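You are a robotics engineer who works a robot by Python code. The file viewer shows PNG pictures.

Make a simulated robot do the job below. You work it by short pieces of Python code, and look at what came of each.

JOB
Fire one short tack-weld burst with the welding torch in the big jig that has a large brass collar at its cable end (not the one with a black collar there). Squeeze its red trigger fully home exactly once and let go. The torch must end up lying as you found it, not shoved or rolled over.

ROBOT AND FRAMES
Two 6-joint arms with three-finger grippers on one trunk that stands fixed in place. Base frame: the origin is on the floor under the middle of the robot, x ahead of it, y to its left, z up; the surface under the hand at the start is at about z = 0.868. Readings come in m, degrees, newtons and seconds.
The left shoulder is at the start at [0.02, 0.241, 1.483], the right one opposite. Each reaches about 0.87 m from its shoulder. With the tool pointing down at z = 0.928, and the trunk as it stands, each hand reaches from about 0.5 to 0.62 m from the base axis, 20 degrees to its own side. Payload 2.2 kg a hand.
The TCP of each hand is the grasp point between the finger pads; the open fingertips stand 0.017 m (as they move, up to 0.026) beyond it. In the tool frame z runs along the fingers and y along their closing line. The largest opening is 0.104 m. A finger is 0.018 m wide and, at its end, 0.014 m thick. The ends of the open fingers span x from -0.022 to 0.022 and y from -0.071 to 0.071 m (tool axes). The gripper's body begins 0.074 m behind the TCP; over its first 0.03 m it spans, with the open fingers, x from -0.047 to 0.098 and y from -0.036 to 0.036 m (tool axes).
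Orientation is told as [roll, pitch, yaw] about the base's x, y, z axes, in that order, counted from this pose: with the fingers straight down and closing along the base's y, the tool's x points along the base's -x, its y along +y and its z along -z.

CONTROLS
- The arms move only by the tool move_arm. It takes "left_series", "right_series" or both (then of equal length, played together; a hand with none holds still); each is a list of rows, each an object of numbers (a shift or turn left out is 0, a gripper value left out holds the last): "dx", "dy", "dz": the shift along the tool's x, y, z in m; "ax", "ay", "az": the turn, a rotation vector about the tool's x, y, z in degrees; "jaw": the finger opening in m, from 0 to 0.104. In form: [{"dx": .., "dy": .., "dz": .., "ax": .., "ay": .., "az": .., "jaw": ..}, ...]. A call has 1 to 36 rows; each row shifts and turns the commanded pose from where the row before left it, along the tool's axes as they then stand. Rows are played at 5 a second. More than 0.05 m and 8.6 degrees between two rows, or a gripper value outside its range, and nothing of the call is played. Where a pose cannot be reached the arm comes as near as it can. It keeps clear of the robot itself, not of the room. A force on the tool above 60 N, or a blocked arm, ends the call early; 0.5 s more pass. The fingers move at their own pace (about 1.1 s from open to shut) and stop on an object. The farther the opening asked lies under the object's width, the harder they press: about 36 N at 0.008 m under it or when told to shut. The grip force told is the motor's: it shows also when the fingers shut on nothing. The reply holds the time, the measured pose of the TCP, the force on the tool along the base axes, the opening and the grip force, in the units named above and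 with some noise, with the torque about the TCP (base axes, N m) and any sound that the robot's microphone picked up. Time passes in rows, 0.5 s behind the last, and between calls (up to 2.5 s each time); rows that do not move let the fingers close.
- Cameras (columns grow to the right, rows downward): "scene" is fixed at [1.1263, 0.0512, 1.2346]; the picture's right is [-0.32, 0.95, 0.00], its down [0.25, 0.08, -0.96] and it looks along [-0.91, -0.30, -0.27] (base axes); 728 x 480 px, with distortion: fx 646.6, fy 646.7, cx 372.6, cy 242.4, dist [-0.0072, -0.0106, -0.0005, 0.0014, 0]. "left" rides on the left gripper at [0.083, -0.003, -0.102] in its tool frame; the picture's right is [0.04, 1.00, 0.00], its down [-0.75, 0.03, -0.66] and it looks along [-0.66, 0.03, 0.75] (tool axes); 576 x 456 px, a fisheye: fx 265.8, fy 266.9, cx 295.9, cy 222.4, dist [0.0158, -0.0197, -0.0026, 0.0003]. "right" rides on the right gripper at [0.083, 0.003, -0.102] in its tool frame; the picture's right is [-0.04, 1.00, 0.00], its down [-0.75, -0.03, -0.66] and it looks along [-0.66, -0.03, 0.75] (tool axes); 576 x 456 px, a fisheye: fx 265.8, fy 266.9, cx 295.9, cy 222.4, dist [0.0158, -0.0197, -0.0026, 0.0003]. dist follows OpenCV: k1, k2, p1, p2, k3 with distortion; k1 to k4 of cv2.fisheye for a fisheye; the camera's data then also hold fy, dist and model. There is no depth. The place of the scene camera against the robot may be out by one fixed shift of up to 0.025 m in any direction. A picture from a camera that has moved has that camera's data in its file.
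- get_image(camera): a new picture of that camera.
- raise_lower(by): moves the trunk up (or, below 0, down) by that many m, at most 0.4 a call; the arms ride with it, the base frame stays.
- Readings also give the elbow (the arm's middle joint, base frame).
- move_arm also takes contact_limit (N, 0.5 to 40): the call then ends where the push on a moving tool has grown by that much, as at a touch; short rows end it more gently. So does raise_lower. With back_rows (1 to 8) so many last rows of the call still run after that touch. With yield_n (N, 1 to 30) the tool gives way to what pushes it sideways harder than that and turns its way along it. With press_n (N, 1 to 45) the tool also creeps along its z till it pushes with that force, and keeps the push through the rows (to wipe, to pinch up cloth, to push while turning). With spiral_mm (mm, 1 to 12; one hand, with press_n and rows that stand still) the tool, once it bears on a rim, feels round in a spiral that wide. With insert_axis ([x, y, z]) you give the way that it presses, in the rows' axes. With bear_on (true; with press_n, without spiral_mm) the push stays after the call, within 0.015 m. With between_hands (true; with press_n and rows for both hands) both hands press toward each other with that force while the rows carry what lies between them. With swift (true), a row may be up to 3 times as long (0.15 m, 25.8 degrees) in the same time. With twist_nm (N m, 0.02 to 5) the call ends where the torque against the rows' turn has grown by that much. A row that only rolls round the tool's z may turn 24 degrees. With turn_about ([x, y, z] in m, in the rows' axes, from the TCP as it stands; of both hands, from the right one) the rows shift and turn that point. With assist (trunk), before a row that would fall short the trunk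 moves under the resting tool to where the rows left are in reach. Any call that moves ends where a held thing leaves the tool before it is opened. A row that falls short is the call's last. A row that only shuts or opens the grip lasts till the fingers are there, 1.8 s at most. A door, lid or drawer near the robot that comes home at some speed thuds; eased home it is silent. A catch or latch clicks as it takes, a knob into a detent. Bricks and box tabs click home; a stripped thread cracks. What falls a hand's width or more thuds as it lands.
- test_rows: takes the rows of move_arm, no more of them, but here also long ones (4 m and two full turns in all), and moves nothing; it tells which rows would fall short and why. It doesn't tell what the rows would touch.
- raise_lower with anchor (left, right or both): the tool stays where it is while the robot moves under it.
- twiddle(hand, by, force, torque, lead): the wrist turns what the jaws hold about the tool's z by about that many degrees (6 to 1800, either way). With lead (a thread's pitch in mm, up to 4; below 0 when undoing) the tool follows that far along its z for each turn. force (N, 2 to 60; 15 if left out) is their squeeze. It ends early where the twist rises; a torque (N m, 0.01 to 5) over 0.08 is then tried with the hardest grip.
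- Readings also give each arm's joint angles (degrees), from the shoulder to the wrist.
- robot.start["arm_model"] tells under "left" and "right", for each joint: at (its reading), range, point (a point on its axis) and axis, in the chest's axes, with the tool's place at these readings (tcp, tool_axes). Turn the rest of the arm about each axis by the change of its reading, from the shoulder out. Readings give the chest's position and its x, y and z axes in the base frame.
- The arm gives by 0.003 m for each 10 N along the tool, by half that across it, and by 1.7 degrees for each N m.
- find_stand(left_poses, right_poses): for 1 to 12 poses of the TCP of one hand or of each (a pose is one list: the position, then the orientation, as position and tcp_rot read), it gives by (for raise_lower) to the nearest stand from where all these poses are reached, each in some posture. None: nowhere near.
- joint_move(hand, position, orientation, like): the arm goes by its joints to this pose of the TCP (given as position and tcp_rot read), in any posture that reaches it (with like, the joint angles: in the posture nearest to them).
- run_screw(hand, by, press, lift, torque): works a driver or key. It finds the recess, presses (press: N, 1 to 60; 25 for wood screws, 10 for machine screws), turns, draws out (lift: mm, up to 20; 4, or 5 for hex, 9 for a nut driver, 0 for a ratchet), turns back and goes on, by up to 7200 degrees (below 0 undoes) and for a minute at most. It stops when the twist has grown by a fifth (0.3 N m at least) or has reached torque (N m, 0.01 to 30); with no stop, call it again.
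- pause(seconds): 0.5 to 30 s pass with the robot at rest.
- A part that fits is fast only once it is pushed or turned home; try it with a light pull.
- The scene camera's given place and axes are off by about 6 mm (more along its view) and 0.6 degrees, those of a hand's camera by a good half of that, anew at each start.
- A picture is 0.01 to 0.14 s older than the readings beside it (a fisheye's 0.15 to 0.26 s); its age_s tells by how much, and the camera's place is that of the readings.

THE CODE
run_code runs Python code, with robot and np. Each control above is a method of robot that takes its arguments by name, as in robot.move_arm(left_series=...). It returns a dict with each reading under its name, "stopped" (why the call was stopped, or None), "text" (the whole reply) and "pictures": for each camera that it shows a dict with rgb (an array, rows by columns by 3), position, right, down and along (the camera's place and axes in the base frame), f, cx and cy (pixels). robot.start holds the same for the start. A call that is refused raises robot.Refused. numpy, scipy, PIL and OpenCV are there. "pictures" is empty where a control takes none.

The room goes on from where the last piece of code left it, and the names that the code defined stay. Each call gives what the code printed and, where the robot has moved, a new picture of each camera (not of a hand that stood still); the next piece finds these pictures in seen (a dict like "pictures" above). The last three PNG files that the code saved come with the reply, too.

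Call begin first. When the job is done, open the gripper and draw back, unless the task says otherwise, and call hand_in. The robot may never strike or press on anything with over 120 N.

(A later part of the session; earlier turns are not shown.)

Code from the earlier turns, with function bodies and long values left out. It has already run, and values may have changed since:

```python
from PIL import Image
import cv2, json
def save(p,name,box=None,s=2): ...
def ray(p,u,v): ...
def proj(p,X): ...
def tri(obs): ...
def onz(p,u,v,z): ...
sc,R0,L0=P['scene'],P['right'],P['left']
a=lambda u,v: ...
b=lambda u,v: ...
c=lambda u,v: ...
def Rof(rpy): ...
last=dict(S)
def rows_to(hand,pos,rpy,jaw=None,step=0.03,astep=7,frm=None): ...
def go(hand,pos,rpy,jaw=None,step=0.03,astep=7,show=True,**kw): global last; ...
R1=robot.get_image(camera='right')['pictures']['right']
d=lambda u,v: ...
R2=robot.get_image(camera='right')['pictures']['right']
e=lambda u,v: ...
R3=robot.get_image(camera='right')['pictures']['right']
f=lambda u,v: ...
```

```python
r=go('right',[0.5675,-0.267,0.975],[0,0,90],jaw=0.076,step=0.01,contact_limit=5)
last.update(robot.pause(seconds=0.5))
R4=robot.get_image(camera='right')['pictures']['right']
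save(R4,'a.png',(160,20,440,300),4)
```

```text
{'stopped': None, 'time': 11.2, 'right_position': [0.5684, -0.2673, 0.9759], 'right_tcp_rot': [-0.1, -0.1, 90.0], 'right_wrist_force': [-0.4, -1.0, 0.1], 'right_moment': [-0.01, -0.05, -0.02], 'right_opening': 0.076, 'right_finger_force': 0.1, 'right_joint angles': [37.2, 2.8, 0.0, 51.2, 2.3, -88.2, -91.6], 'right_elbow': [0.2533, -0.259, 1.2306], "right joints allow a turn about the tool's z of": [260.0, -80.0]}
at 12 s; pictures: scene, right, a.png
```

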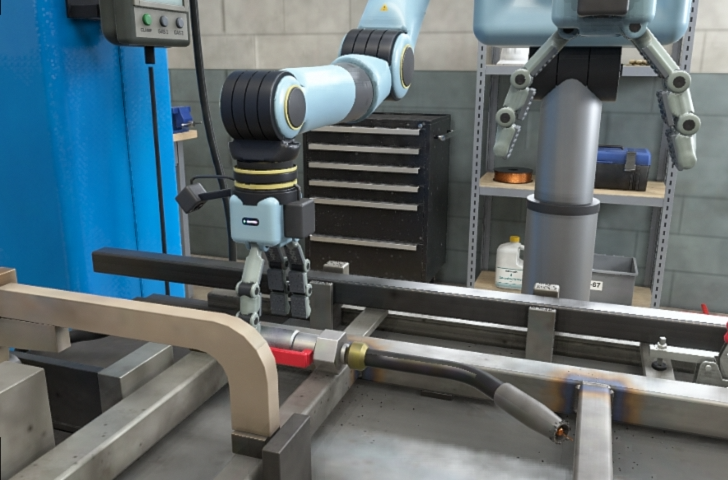

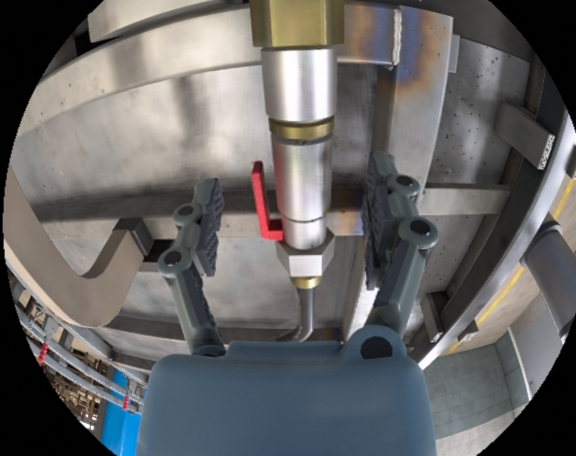

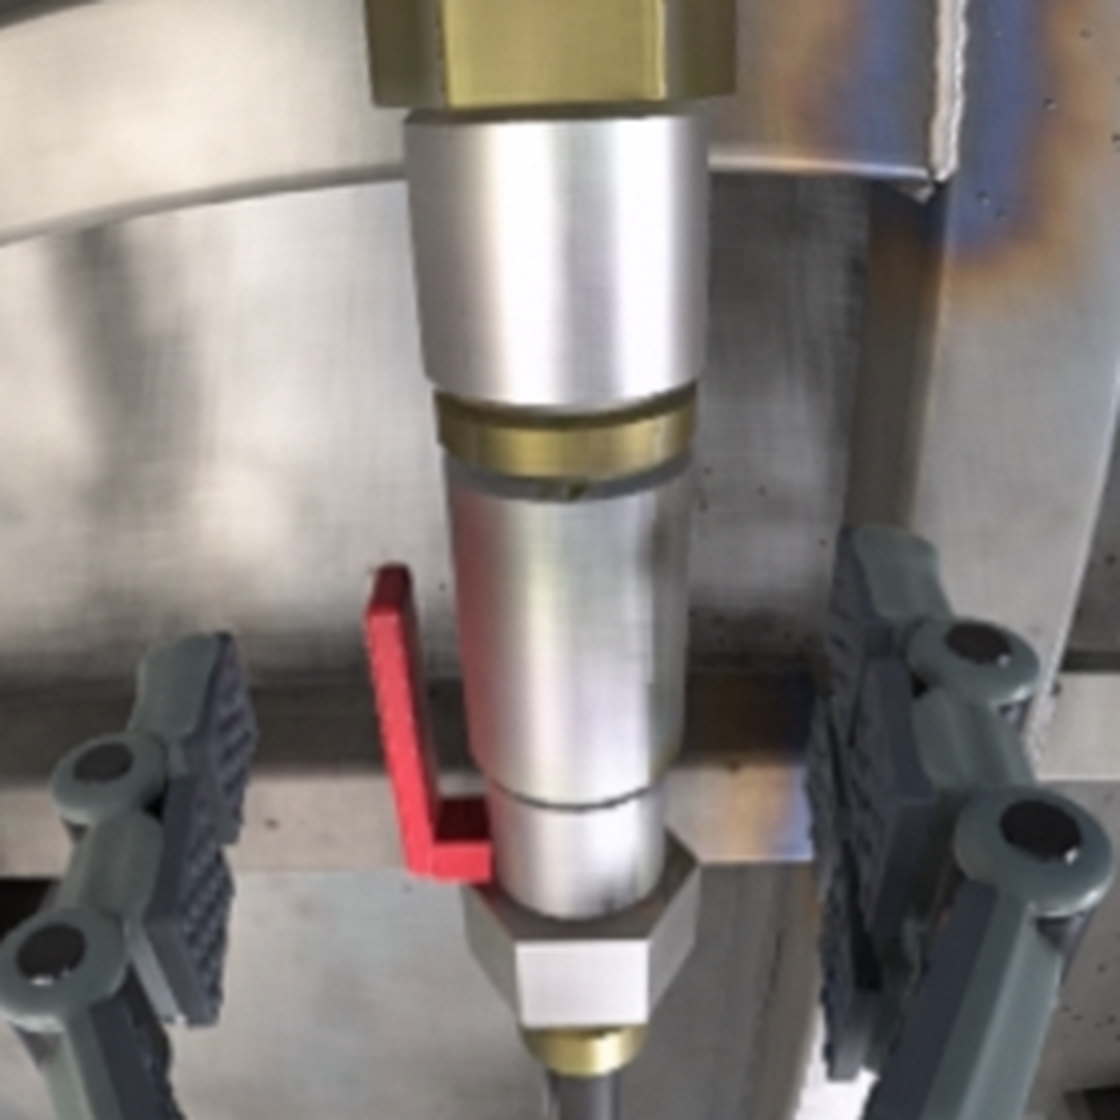

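```python
g=lambda u,v:(R4,160+u/4,20+v/4)
print('hex A',tri([g(522,1024),f(495,897),e(413,694)]))
print('hex B',tri([g(647,1024),f(608,895),e(500,693)]))
print('hex C',tri([g(515,940),f(490,805),e(410,616)]))
print('hex D',tri([g(648,938),f(607,803),e(500,615)]))
print('trig tip top out',tri([g(367,614),f(362,500),e(318,388),d(490,406)]))
print('trig base top out',tri([g(408,873),f(396,750),e(338,582),d(695,403)]))
for n,(u,v) in dict(bodyL1=(447,490),bodyR1=(690,490),bodyL2=(470,750),bodyR2=(682,750)).items():
    print(n,onz(*g(u,v),0.935))
r=go('right',[0.5675,-0.267,0.939],[0,0,90],step=0.008,contact_limit=4)
last.update(robot.pause(seconds=0.5))
R5=robot.get_image(camera='right')['pictures']['right']
save(R5,'a.png',(160,60,440,340),4)
```

```text
hex A (array([ 0.5742, -0.1926,  0.9576]), [array([-0.4,  0.6]), array([ 0. , -1.1]), array([0.3, 0.4])])
hex B (array([ 0.5509, -0.1925,  0.9582]), [array([-0.3,  0.5]), array([-0.2, -0.9]), array([0.4, 0.3])])
hex C (array([ 0.5737, -0.2155,  0.9569]), [array([0.2, 0.5]), array([-0.1, -0.9]), array([0. , 0.4])])
hex D (array([ 0.5509, -0.2146,  0.9565]), [array([0.2, 0.4]), array([-0.1, -0.8]), array([-0.1,  0.3])])
trig tip top out (array([ 0.5922, -0.2736,  0.944 ]), [array([ 0.4, -1.1]), array([ 1.1, -0.2]), array([0.7, 0.2]), array([0.3, 1.6])])
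trig base top out (array([ 0.5928, -0.2199,  0.9434]), [array([ 0.3, -0.5]), array([ 0.4, -0.5]), array([0.4, 0.5]), array([-0. ,  0.9])])
bodyL1 [ 0.58  -0.288  0.935]
bodyR1 [ 0.5446 -0.2867  0.935 ]
bodyL2 [ 0.5805 -0.24    0.935 ]
bodyR2 [ 0.5443 -0.2386  0.935 ]
{'stopped': None, 'time': 13.6, 'right_position': [0.5663, -0.2678, 0.9378], 'right_tcp_rot': [0.2, 0.3, 89.9], 'right_wrist_force': [-0.2, 0.0, -0.4], 'right_moment': [-0.01, -0.02, 0.0], 'right_opening': 0.076, 'right_finger_force': 0.0, 'right_joint angles': [39.3, 2.4, 0.0, 40.5, 1.6, -80.0, -91.7], 'right_elbow': [0.2617, -0.2568, 1.2342], "right joints allow a turn about the tool's z of": [260.0, -80.0]}
at 14 s; pictures: scene, right, a.png
```

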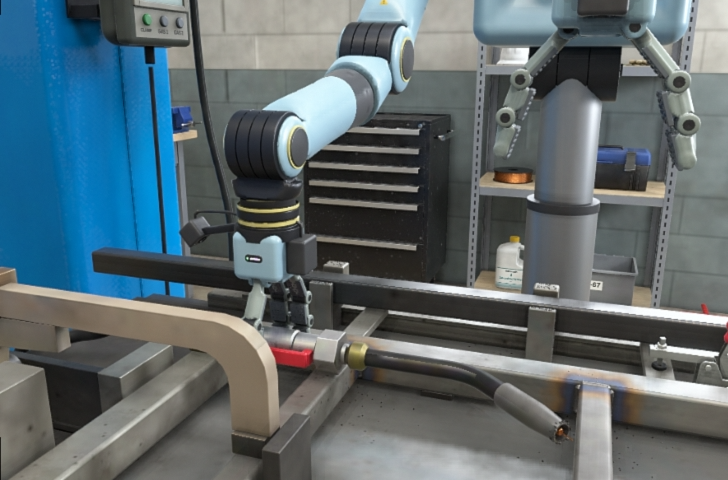

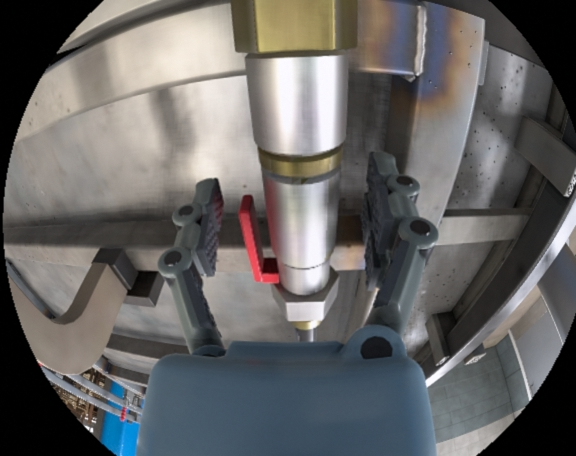

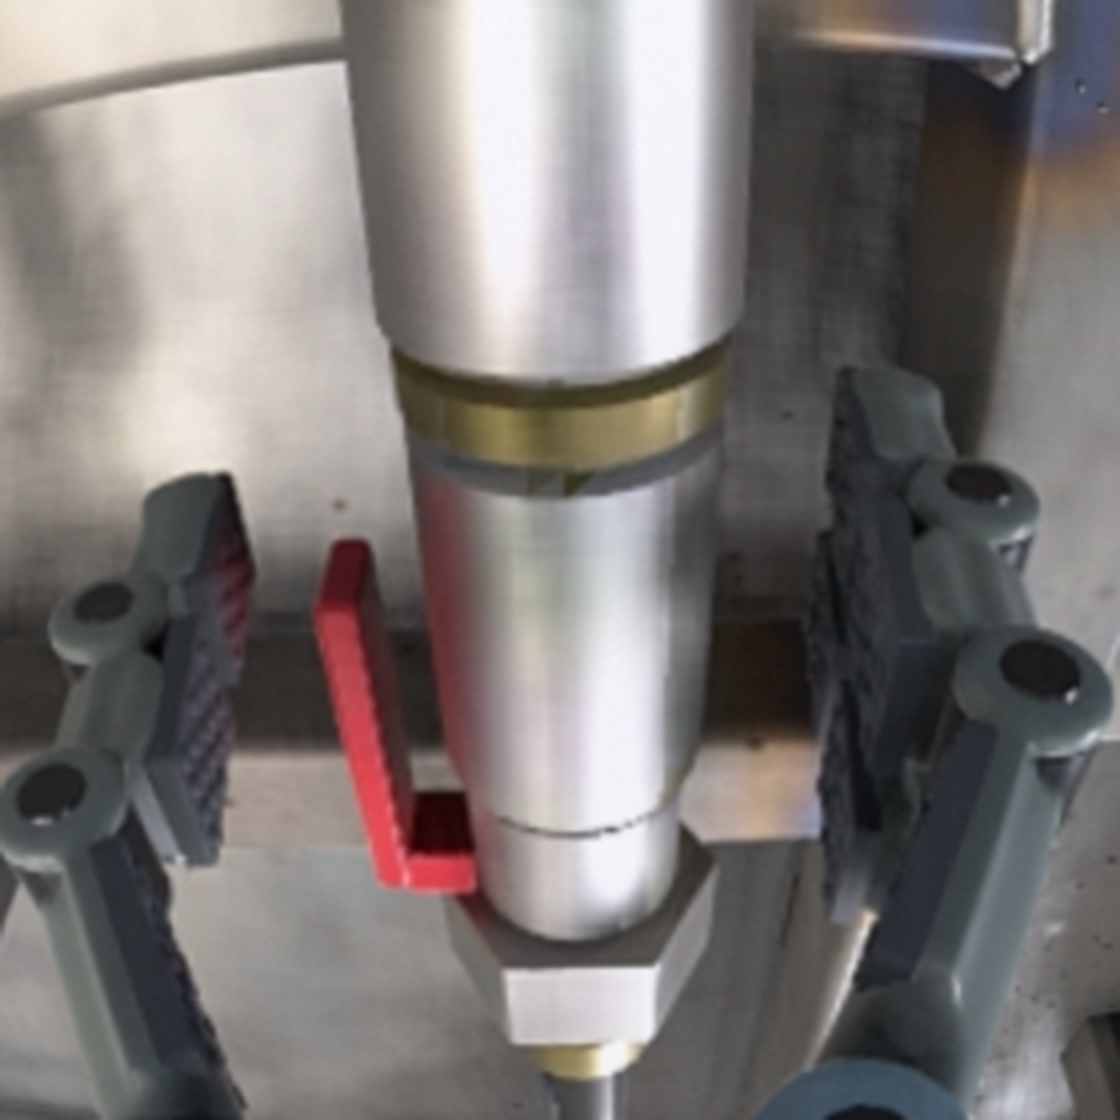

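```python
h=lambda u,v:(R5,160+u/4,60+v/4)
print(last['right_position'],last['right_tcp_rot'],last['right_opening'])
print('trig tip top out',tri([h(316,606),g(367,614),f(362,500),e(318,388)]))
print('trig tip top in',tri([h(356,604),g(398,612),f(385,497)]))
print('trig tip bot in',tri([h(368,540),g(408,566),f(397,477)]))
print('trig base top out',tri([h(380,884),g(408,873),f(396,750),e(338,582)]))
print('hex C',tri([h(506,968),g(515,940),f(490,805),e(410,616)]))
print('hex D',tri([h(657,965),g(648,938),f(607,803),e(500,615)]))
print('hex vertex',tri([h(716,868),g(697,863),f(651,748),e(535,581)]))
for n,(u,v) in dict(bodyL1=(412,480),bodyR1=(722,480),bodyL2=(462,770),bodyR2=(697,760)).items():
    print(n,onz(*h(u,v),0.936))
def ony(p,u,v,y):
    o,d_=ray(p,u,v);return o+d_*(y-o[1])/d_[1]
ty=last['right_position'][1]
print('thumb near',ony(*h(230,475),ty-0.009),'far',ony(*h(256,572),ty+0.009))
print('back near',ony(*h(837,372),ty-0.022))
for z in (0.912,0.915,0.918): print(z,onz(*h(230,475),z),onz(*h(256,572),z),onz(*h(837,372),z))
```

```text
[0.5664, -0.2678, 0.9381] [0.2, 0.3, 89.9] 0.076
trig tip top out (array([ 0.5926, -0.2743,  0.946 ]), [array([1.5, 0.4]), array([-1. , -0.3]), array([-0. , -0.1]), array([-0.1,  0. ])])
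trig tip top in (array([ 0.5881, -0.2744,  0.9459]), [array([0.8, 0.4]), array([-1.2, -0.4]), array([0.5, 0.1])])
trig tip bot in (array([ 0.5884, -0.2732,  0.9307]), [array([ 1.4, -0.2]), array([-1. ,  0.5]), array([-0.1, -0.3])])
trig base top out (array([ 0.5929, -0.2216,  0.9461]), [array([ 1.2, -0.2]), array([-0.5,  0.4]), array([-0.3, -0.4]), array([-0.1,  0.1])])
hex C (array([ 0.5739, -0.216 ,  0.9576]), [array([ 1.3, -0.3]), array([-0.2,  0.8]), array([-0.5, -0.9]), array([-0.2,  0.3])])
hex D (array([ 0.5513, -0.2151,  0.9573]), [array([ 2. , -0.6]), array([-0.3,  0.8]), array([-0.6, -0.7]), array([-0.5,  0.3])])
hex vertex (array([ 0.5413, -0.2169,  0.9411]), [array([ 1.2, -0.5]), array([-0.2,  0.7]), array([-0.3, -0.7]), array([-0.3,  0.3])])
bodyL1 [ 0.5816 -0.2849  0.936 ]
bodyR1 [ 0.5452 -0.2834  0.936 ]
bodyL2 [ 0.5802 -0.2355  0.936 ]
bodyR2 [ 0.5458 -0.2359  0.936 ]
thumb near [ 0.61   -0.2768  0.9184] far [ 0.6103 -0.2588  0.9168]
back near [ 0.5282 -0.2898  0.9203]
0.912 [ 0.6124 -0.273   0.912 ] [ 0.6121 -0.2553  0.912 ] [ 0.5257 -0.2857  0.912 ]
0.915 [ 0.6113 -0.2748  0.915 ] [ 0.611  -0.2575  0.915 ] [ 0.5266 -0.2872  0.915 ]
0.918 [ 0.6102 -0.2766  0.918 ] [ 0.6099 -0.2597  0.918 ] [ 0.5275 -0.2887  0.918 ]
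at 14 s; pictures: none, as the robot has not moved
```

```python
import time
print('pad ends',ony(*h(188,586),ty-0.009),ony(*h(170,615),ty-0.009),ony(*h(145,770),ty-0.009))
t0=time.time()
r1=robot.move_arm(right_series=[dict(dz=-0.001,jaw=0.070),dict(dz=-0.001,jaw=0.066)]);t1=time.time()
r2=robot.move_arm(right_series=[dict(dy=0.0001,jaw=0.062),dict(dy=-0.0001,jaw=0.058)]);t2=time.time()
print(r1['time'],r2['time'],t1-t0,t2-t1,r1['right_opening'],r2['right_opening'],list(r1['pictures']))
print(r2['text'])
last.update(robot.pause(seconds=0.5));print(last['time'],last['right_position'],last['right_opening'])
R6=robot.get_image(camera='right')['pictures']['right']
save(R6,'a.png',(160,60,440,340),4)
```

```text
pad ends [ 0.6093 -0.2768  0.9438] [ 0.6101 -0.2768  0.9492] [ 0.6062 -0.2768  0.9738]
15.2 15.9 0.9508695602416992 0.4506373405456543 0.0659 0.0577 []
time: 15.9
left_position: [0.6279, 0.0382, 1.1756]
left_tcp_rot: [0.0, 0.1, 0.1]
left_wrist_force: [0.7, -0.4, 0.2]
left_moment: [-0.01, 0.04, -0.01]
left_opening: 0.104
left_finger_force: 0.0
left_joint angles: [63.1, -19.1, 0.0, 35.6, -8.7, -99.8, 15.7]
left_elbow: [0.3241, 0.1289, 1.3646]
right_position: [0.5662, -0.2669, 0.9419]
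right_tcp_rot: [0.3, 0.3, 89.9]
right_wrist_force: [0.2, 0.1, -0.5]
right_moment: [0.02, -0.03, 0.0]
right_opening: 0.0577
right_finger_force: 0.1
right_joint angles: [39.3, 2.4, 0.0, 41.0, 1.6, -80.6, -91.7]
right_elbow: [0.2634, -0.257, 1.238]
right joints allow a turn about the tool's z of: [260.0, -80.0]
trunk travel left (down, up): [-0.675, 0.067]
chest position: [0.0012, 0.0001, 1.4828]
chest axes: [[1.0, 0.0, -0.0016], [0.0, 1.0, 0.0001], [0.0016, -0.0001, 1.0]]
16.4 [0.5662, -0.267, 0.9419] 0.0577
at 16 s; pictures: scene, right, a.png
```

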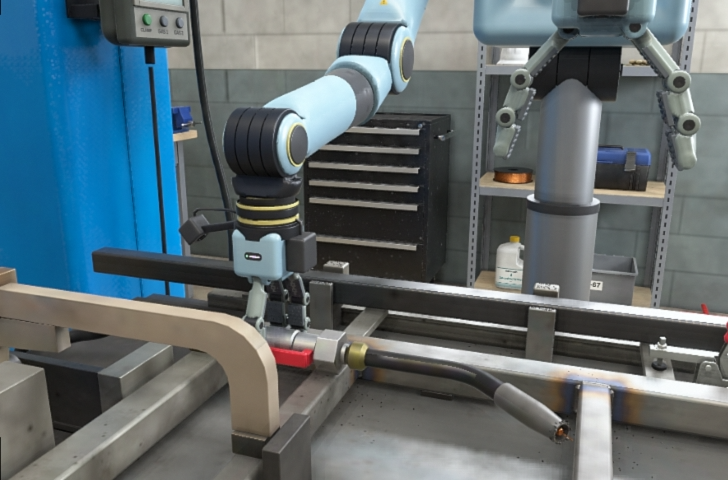

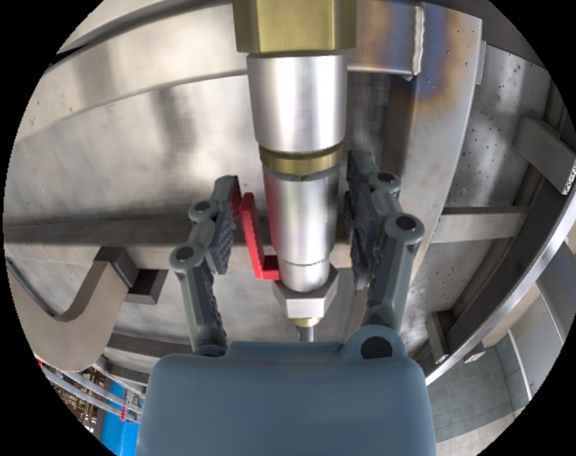

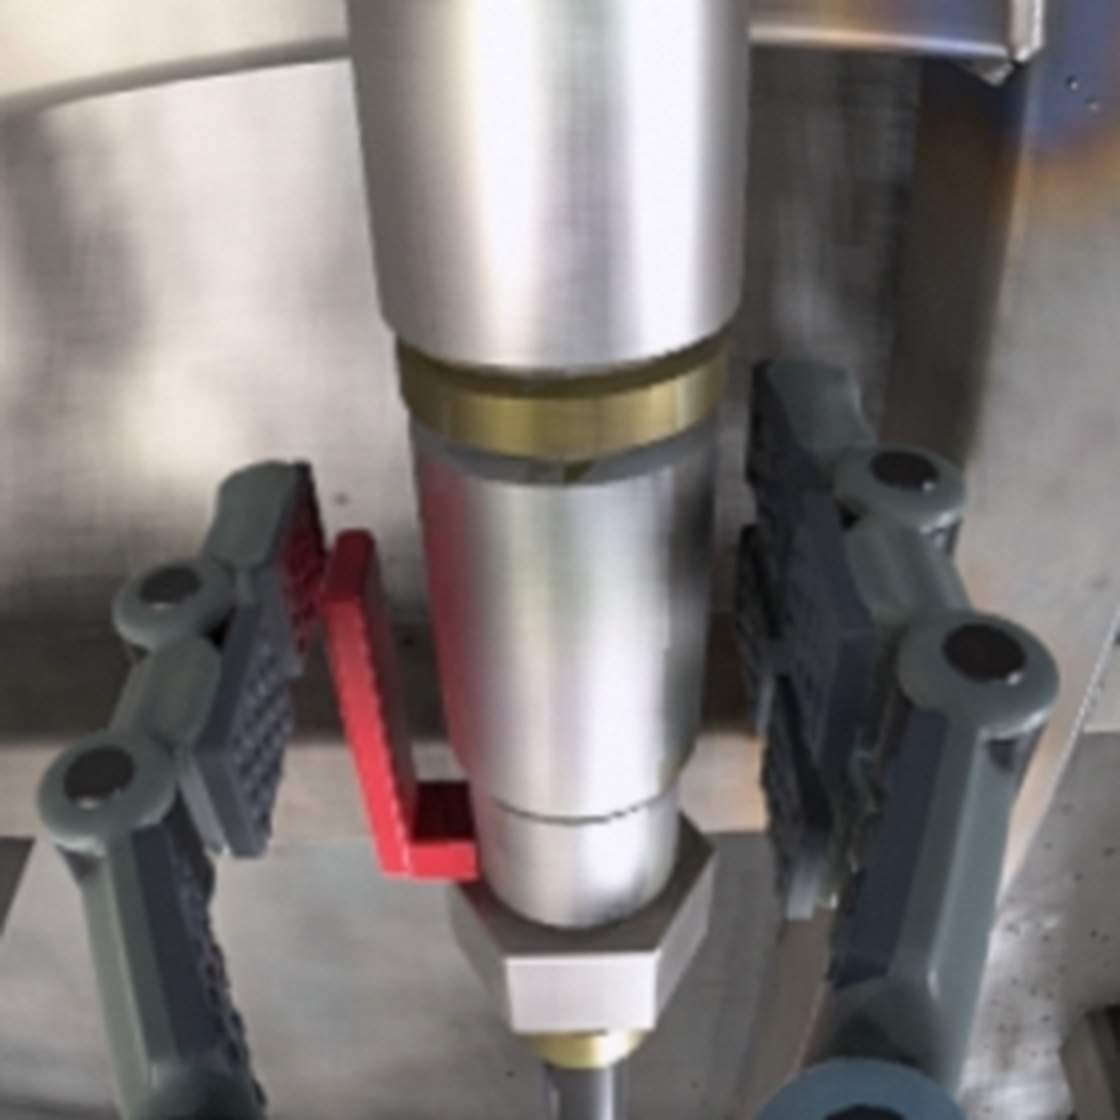

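```python
i_=lambda u,v:(R6,160+u/4,60+v/4)
ty=last['right_position'][1]
print('thumb',ony(*i_(306,463),ty-0.009),ony(*i_(327,555),ty+0.009),'back',ony(*i_(752,365),ty-0.022))
print('trig',onz(*i_(324,597),0.946),'body',onz(*i_(717,480),0.938),onz(*i_(417,480),0.938))
r=robot.move_arm(right_series=[dict(jaw=0.053),dict(),dict()]);last.update(r)
print({k:r[k] for k in r if k.startswith('right') or k in('stopped','time')})
R7=robot.get_image(camera='right')['pictures']['right']
save(R7,'a.png',(200,120,400,300),6)
```

```text
thumb [ 0.5994 -0.276   0.9171] [ 0.5998 -0.258   0.9141] back [ 0.5385 -0.289   0.9187]
trig [ 0.5923 -0.2745  0.946 ] body [ 0.5456 -0.2834  0.938 ] [ 0.5807 -0.2849  0.938 ]
{'stopped': None, 'time': 17.1, 'right_position': [0.5672, -0.2673, 0.9409], 'right_tcp_rot': [0.3, 0.3, 89.9], 'right_wrist_force': [-0.2, -0.4, -0.7], 'right_mean force': [-0.19, -0.09, 0.17], 'right_moment': [-0.02, 0.0, -0.02], 'right_opening': 0.0527, 'right_finger_force': 0.6, 'right_joint angles': [39.2, 2.5, 0.0, 41.0, 1.7, -80.5, -91.7], 'right_elbow': [0.2634, -0.257, 1.238], "right joints allow a turn about the tool's z of": [260.0, -80.0]}
at 17 s; pictures: scene, right, a.png
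```

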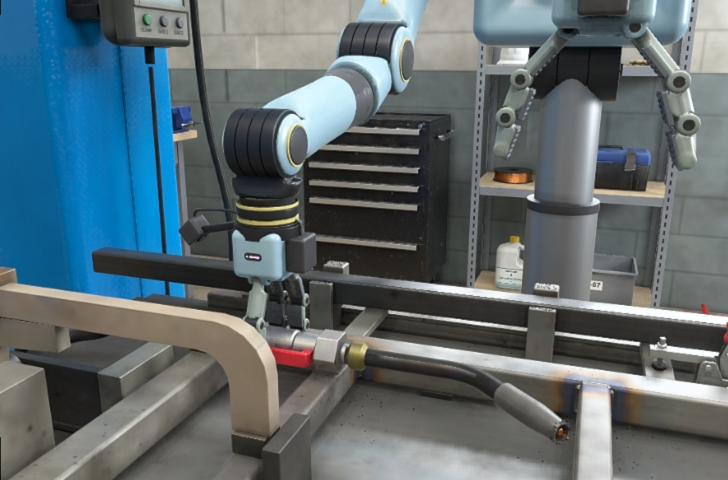

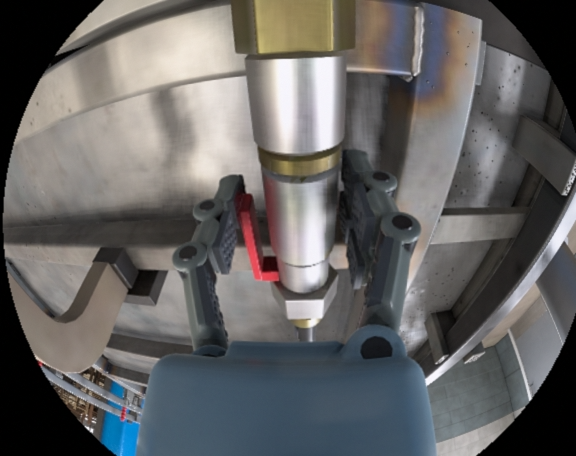

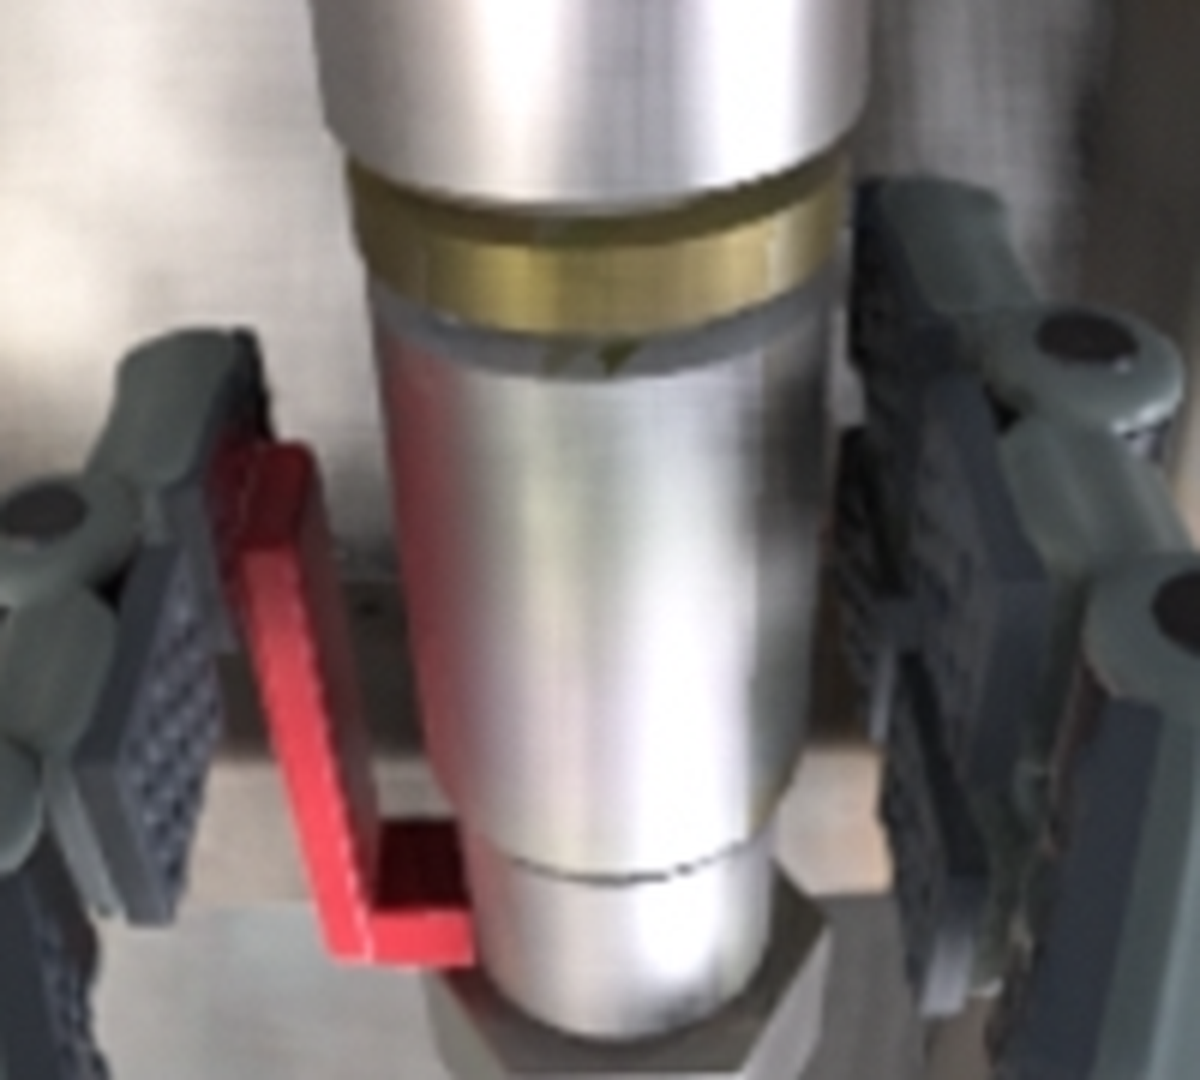

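```python
r=robot.move_arm(right_series=[dict(dx=0.0015),dict(dx=0.0015),dict(),dict(),dict()]);last.update(r)
print({k:r[k] for k in r if k.startswith('right') or k in('stopped','time')})
R8=robot.get_image(camera='right')['pictures']['right']
SC8=robot.get_image(camera='scene')['pictures']['scene']
L8=robot.get_image(camera='left')['pictures']['left']
save(R8,'a.png',(200,120,400,300),6)
save(L8,'b.png',(20,10,180,130),6)
```

```text
{'stopped': None, 'time': 18.2, 'right_position': [0.5669, -0.272, 0.9413], 'right_tcp_rot': [0.3, 0.3, 89.9], 'right_wrist_force': [0.6, 0.3, 0.3], 'right_mean force': [-0.07, 0.2, 0.29], 'right_moment': [0.01, -0.02, 0.0], 'right_opening': 0.0525, 'right_finger_force': 0.1, 'right_joint angles': [39.4, 2.7, 0.0, 40.8, 1.8, -80.4, -91.9], 'right_elbow': [0.2641, -0.2576, 1.2376], "right joints allow a turn about the tool's z of": [260.0, -80.0]}
at 18 s; pictures: scene, a.png, b.png
```

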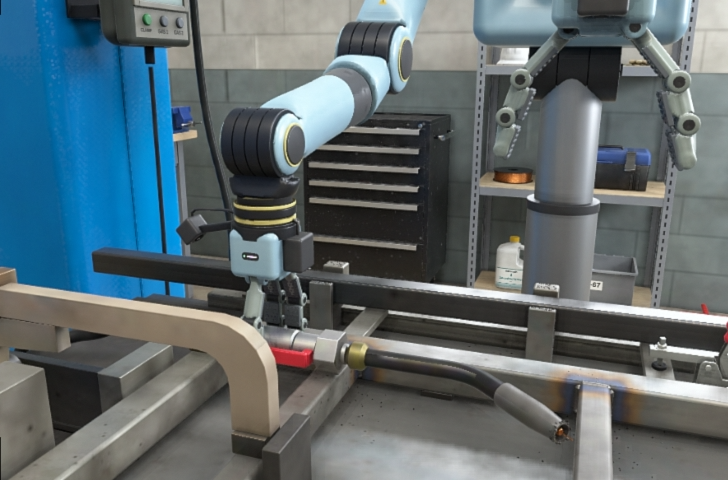

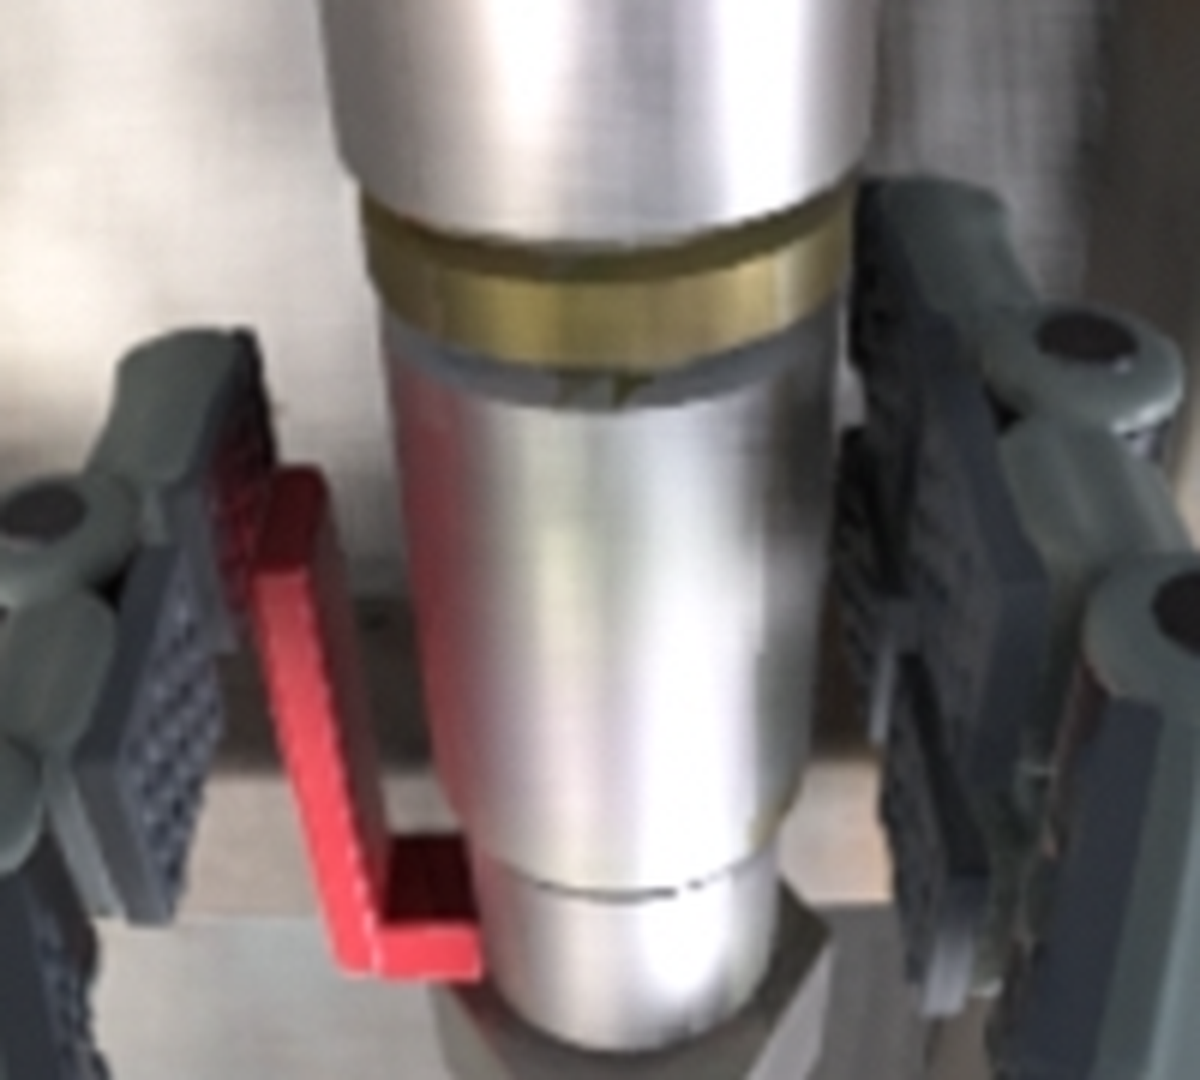

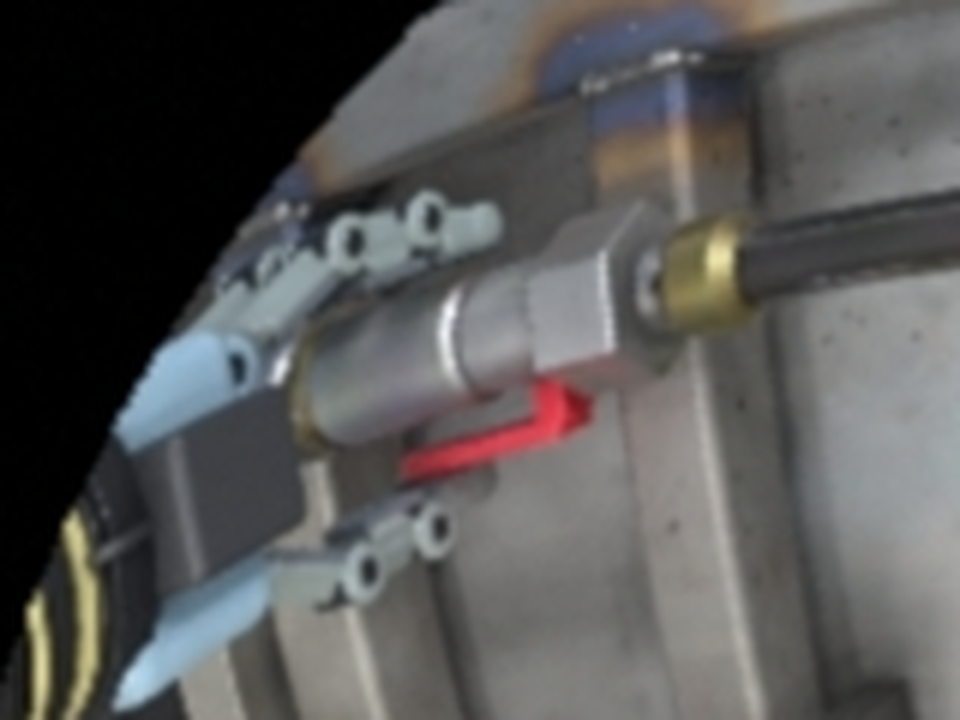

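```python
robot.move_arm(right_series=[dict(dx=-0.001),dict()])
sq=[dict(jaw=0.049,dy=0.0003),dict(jaw=0.045,dy=0.0010),dict(jaw=0.041,dy=0.0012),dict(jaw=0.035,dy=0.0005),dict(jaw=0.026,dy=0.0001),dict(dy=0.00005)]
rel=[dict(jaw=0.038,dy=-0.0002),dict(jaw=0.043,dy=-0.0010),dict(jaw=0.048,dy=-0.0014),dict(jaw=0.056,dy=-0.0004),dict(jaw=0.072,dy=-0.0001)]
log=[]
try:
    q=robot.move_arm(right_series=sq);log.append(q)
    if q['stopped'] or q['right_finger_force']<28:
        q=robot.move_arm(right_series=[dict(jaw=0.02,dy=0.0001),dict(dy=-0.0001)]);log.append(q)
    RS=robot.get_image(camera='right')['pictures']['right']
finally:
    o=robot.move_arm(right_series=rel);log.append(o)
    if o['right_opening']<0.06:
        o=robot.move_arm(right_series=[dict(jaw=0.072)]);log.append(o)
for x in log:
    print(x['stopped'],'\n'.join(l for l in x['text'].split('\n') if not l.startswith(('left','chest','trunk'))),'\n')
last.update(robot.pause(seconds=0.5))
R9=robot.get_image(camera='right')['pictures']['right']
save(RS,'a.png',(200,120,400,300),6)
save(R9,'b.png',(200,120,400,300),6)
```

```text
None time: 20.7
right_position: [0.5666, -0.2707, 0.9392]
right_tcp_rot: [0.2, 0.2, 89.8]
right_wrist_force: [2.7, -1.5, 0.8]
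right_moment: [0.03, -0.07, -0.03]
right_opening: 0.0423
right_finger_force: 34.0
right_joint angles: [38.5, 2.6, 0.0, 42.3, 1.7, -80.9, -91.6]
right_elbow: [0.2592, -0.2555, 1.2333]
right joints allow a turn about the tool's z of: [260.0, -80.0]
heard: click 

None time: 22.3
right_position: [0.567, -0.2695, 0.9398]
right_tcp_rot: [0.2, 0.2, 89.9]
right_wrist_force: [0.3, 0.3, -0.5]
right_moment: [0.0, 0.02, -0.01]
right_opening: 0.0719
right_finger_force: 0.3
right_joint angles: [39.1, 2.6, 0.0, 41.2, 1.7, -80.4, -91.7]
right_elbow: [0.2619, -0.2599, 1.2391]
right joints allow a turn about the tool's z of: [260.0, -80.0]
at 23 s; pictures: scene, right, a.png, b.png
```

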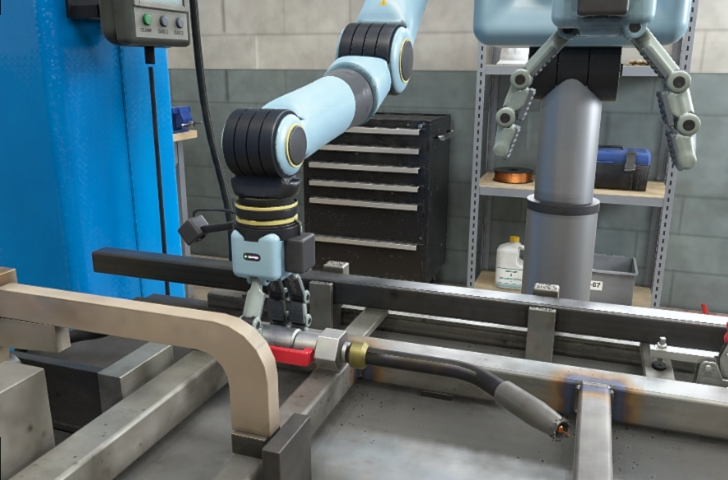

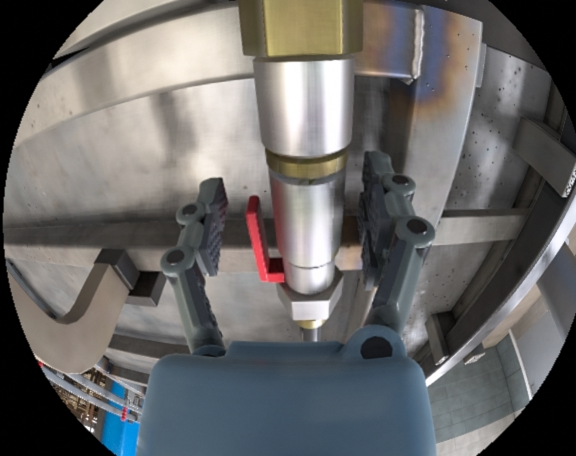

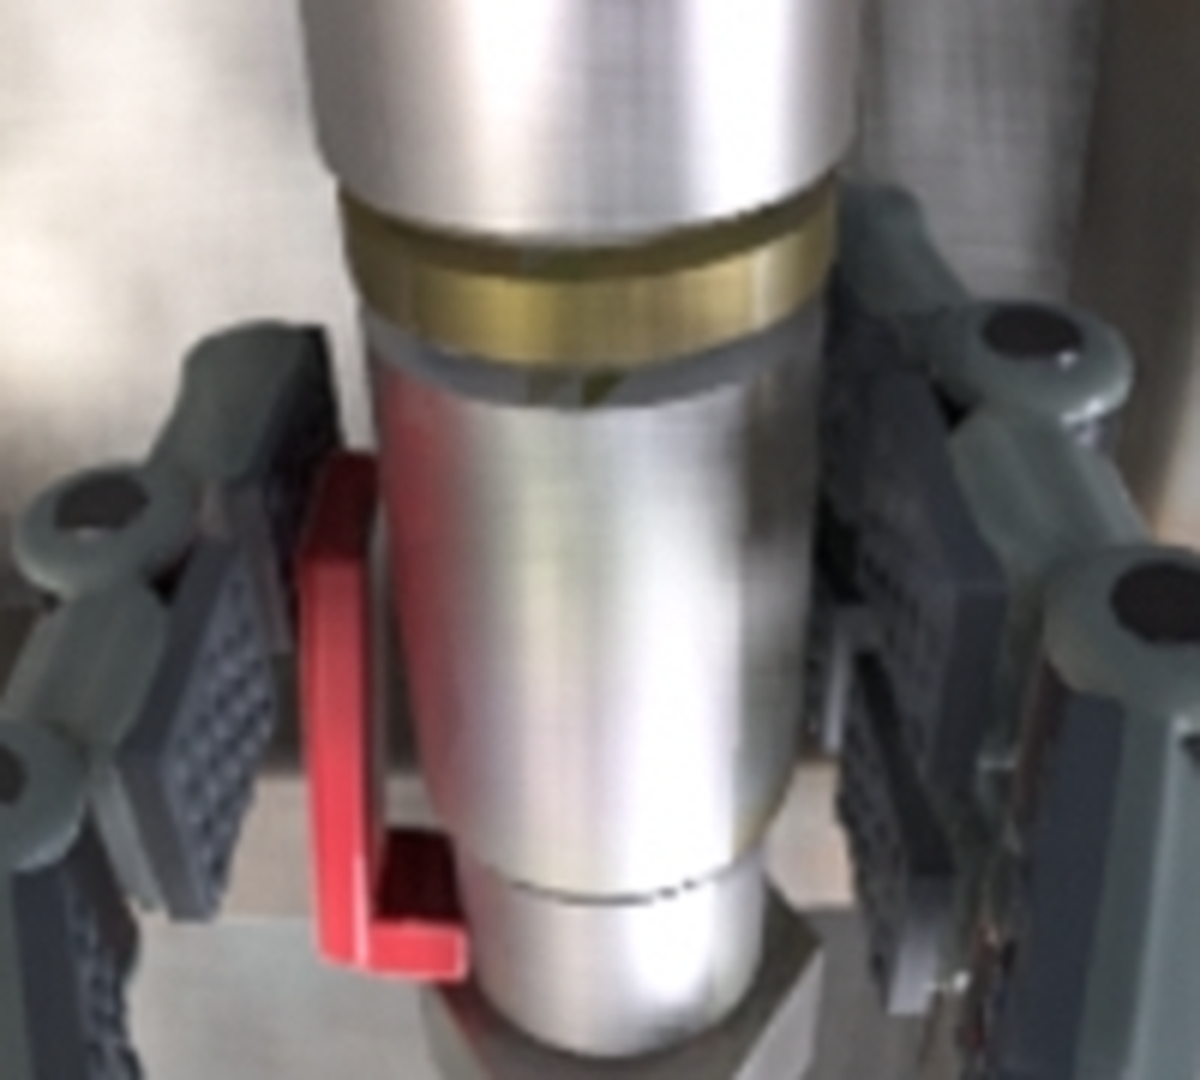

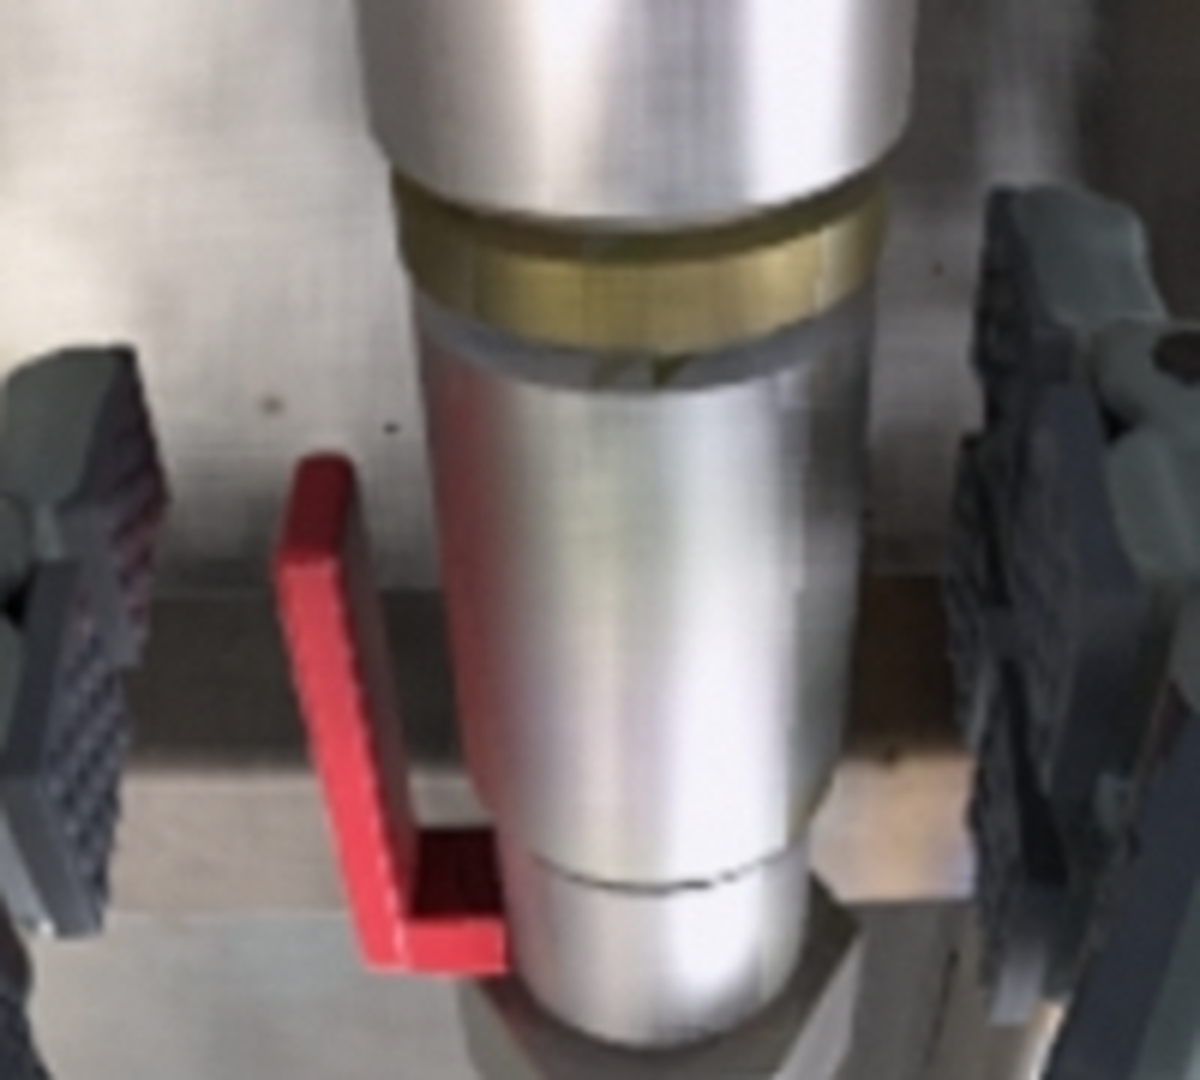

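```python
p=last['right_position']
r=go('right',[p[0],p[1],1.02],[0,0,90],jaw=0.078,step=0.012)
print([l for l in r['text'].split('\n') if 'heard' in l])
r=go('right',[0.56,-0.255,1.10],[0,0,90],jaw=0.104,step=0.02)
last.update(robot.pause(seconds=1.0))
RE=robot.get_image(camera='right')['pictures']['right']
LE=robot.get_image(camera='left')['pictures']['left']
SE=robot.get_image(camera='scene')['pictures']['scene']
def shift(A,B,box,m=10,s=4):
    ga=cv2.resize(cv2.cvtColor(A['rgb'],cv2.COLOR_RGB2GRAY),None,fx=s,fy=s,interpolation=cv2.INTER_CUBIC)
    gb=cv2.resize(cv2.cvtColor(B['rgb'],cv2.COLOR_RGB2GRAY),None,fx=s,fy=s,interpolation=cv2.INTER_CUBIC)
    x0,y0,x1,y1=[v*s for v in box];M=m*s
    res=cv2.matchTemplate(gb[y0-M:y1+M,x0-M:x1+M],ga[y0:y1,x0:x1],cv2.TM_CCOEFF_NORMED)
    _,mx,_,loc=cv2.minMaxLoc(res);return (np.array(loc)-M)/s,round(mx,2)
for n,box in dict(nozzle=(262,72,298,108),brass=(128,46,146,66),rear=(44,74,66,96),weld=(112,12,140,28)).items():
    sft,mx=shift(L0,LE,box);u,v=(box[0]+box[2])/2,(box[1]+box[3])/2
    print(n,sft,mx,onz(LE,u+sft[0],v+sft[1],0.94)-onz(L0,u,v,0.94),onz(L0,u+sft[0],v+sft[1],0.94)-onz(L0,u,v,0.94))
Image.fromarray(np.vstack([L0['rgb'][10:130,20:320],LE['rgb'][10:130,20:320]])).resize((1200,960),Image.LANCZOS).save('a.png')
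Image.fromarray(np.vstack([sc['rgb'][310:460,240:600],SE['rgb'][310:460,240:600]])).resize((1260,1050),Image.LANCZOS).save('b.png')
Image.fromarray(np.hstack([R2['rgb'][0:300,230:360],RE['rgb'][0:300,230:360]])).resize((1040,1200),Image.LANCZOS).save('c.png')
```

```text
{'stopped': None, 'time': 24.7, 'right_position': [0.567, -0.2689, 1.021], 'right_tcp_rot': [0.2, 0.2, 89.9], 'right_wrist_force': [0.4, 0.1, -0.4], 'right_moment': [-0.01, -0.02, -0.04], 'right_opening': 0.0778, 'right_finger_force': 0.0, 'right_joint angles': [36.7, 2.9, 0.0, 60.2, 2.0, -96.9, -91.2], 'right_elbow': [0.2509, -0.2578, 1.2262], "right joints allow a turn about the tool's z of": [260.0, -80.0]}
[]
{'stopped': None, 'time': 26.1, 'right_position': [0.5604, -0.2544, 1.1007], 'right_tcp_rot': [-0.2, 0.2, 90.1], 'right_wrist_force': [0.2, -0.2, 0.6], 'right_moment': [0.01, 0.03, 0.04], 'right_opening': 0.1038, 'right_finger_force': 0.1, 'right_joint angles': [37.4, 1.7, 0.0, 73.5, 1.2, -110.6, -90.6], 'right_elbow': [0.2537, -0.2522, 1.2283], "right joints allow a turn about the tool's z of": [260.0, -80.0]}
nozzle [ 0. -3.] 0.99 [-0.0038  0.0002  0.    ] [-0.0039 -0.0001  0.    ]
brass [-0.75 -2.5 ] 0.99 [-0.0037 -0.0006  0.    ] [-0.0038 -0.0008  0.    ]
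rear [-0.25 -1.5 ] 0.99 [-0.0027  0.0001  0.    ] [-0.0028  0.      0.    ]
weld [0. 0.] 0.99 [0.0001 0.0001 0.    ] [0. 0. 0.]
at 27 s; pictures: scene, right, a.png, b.png, c.png
```

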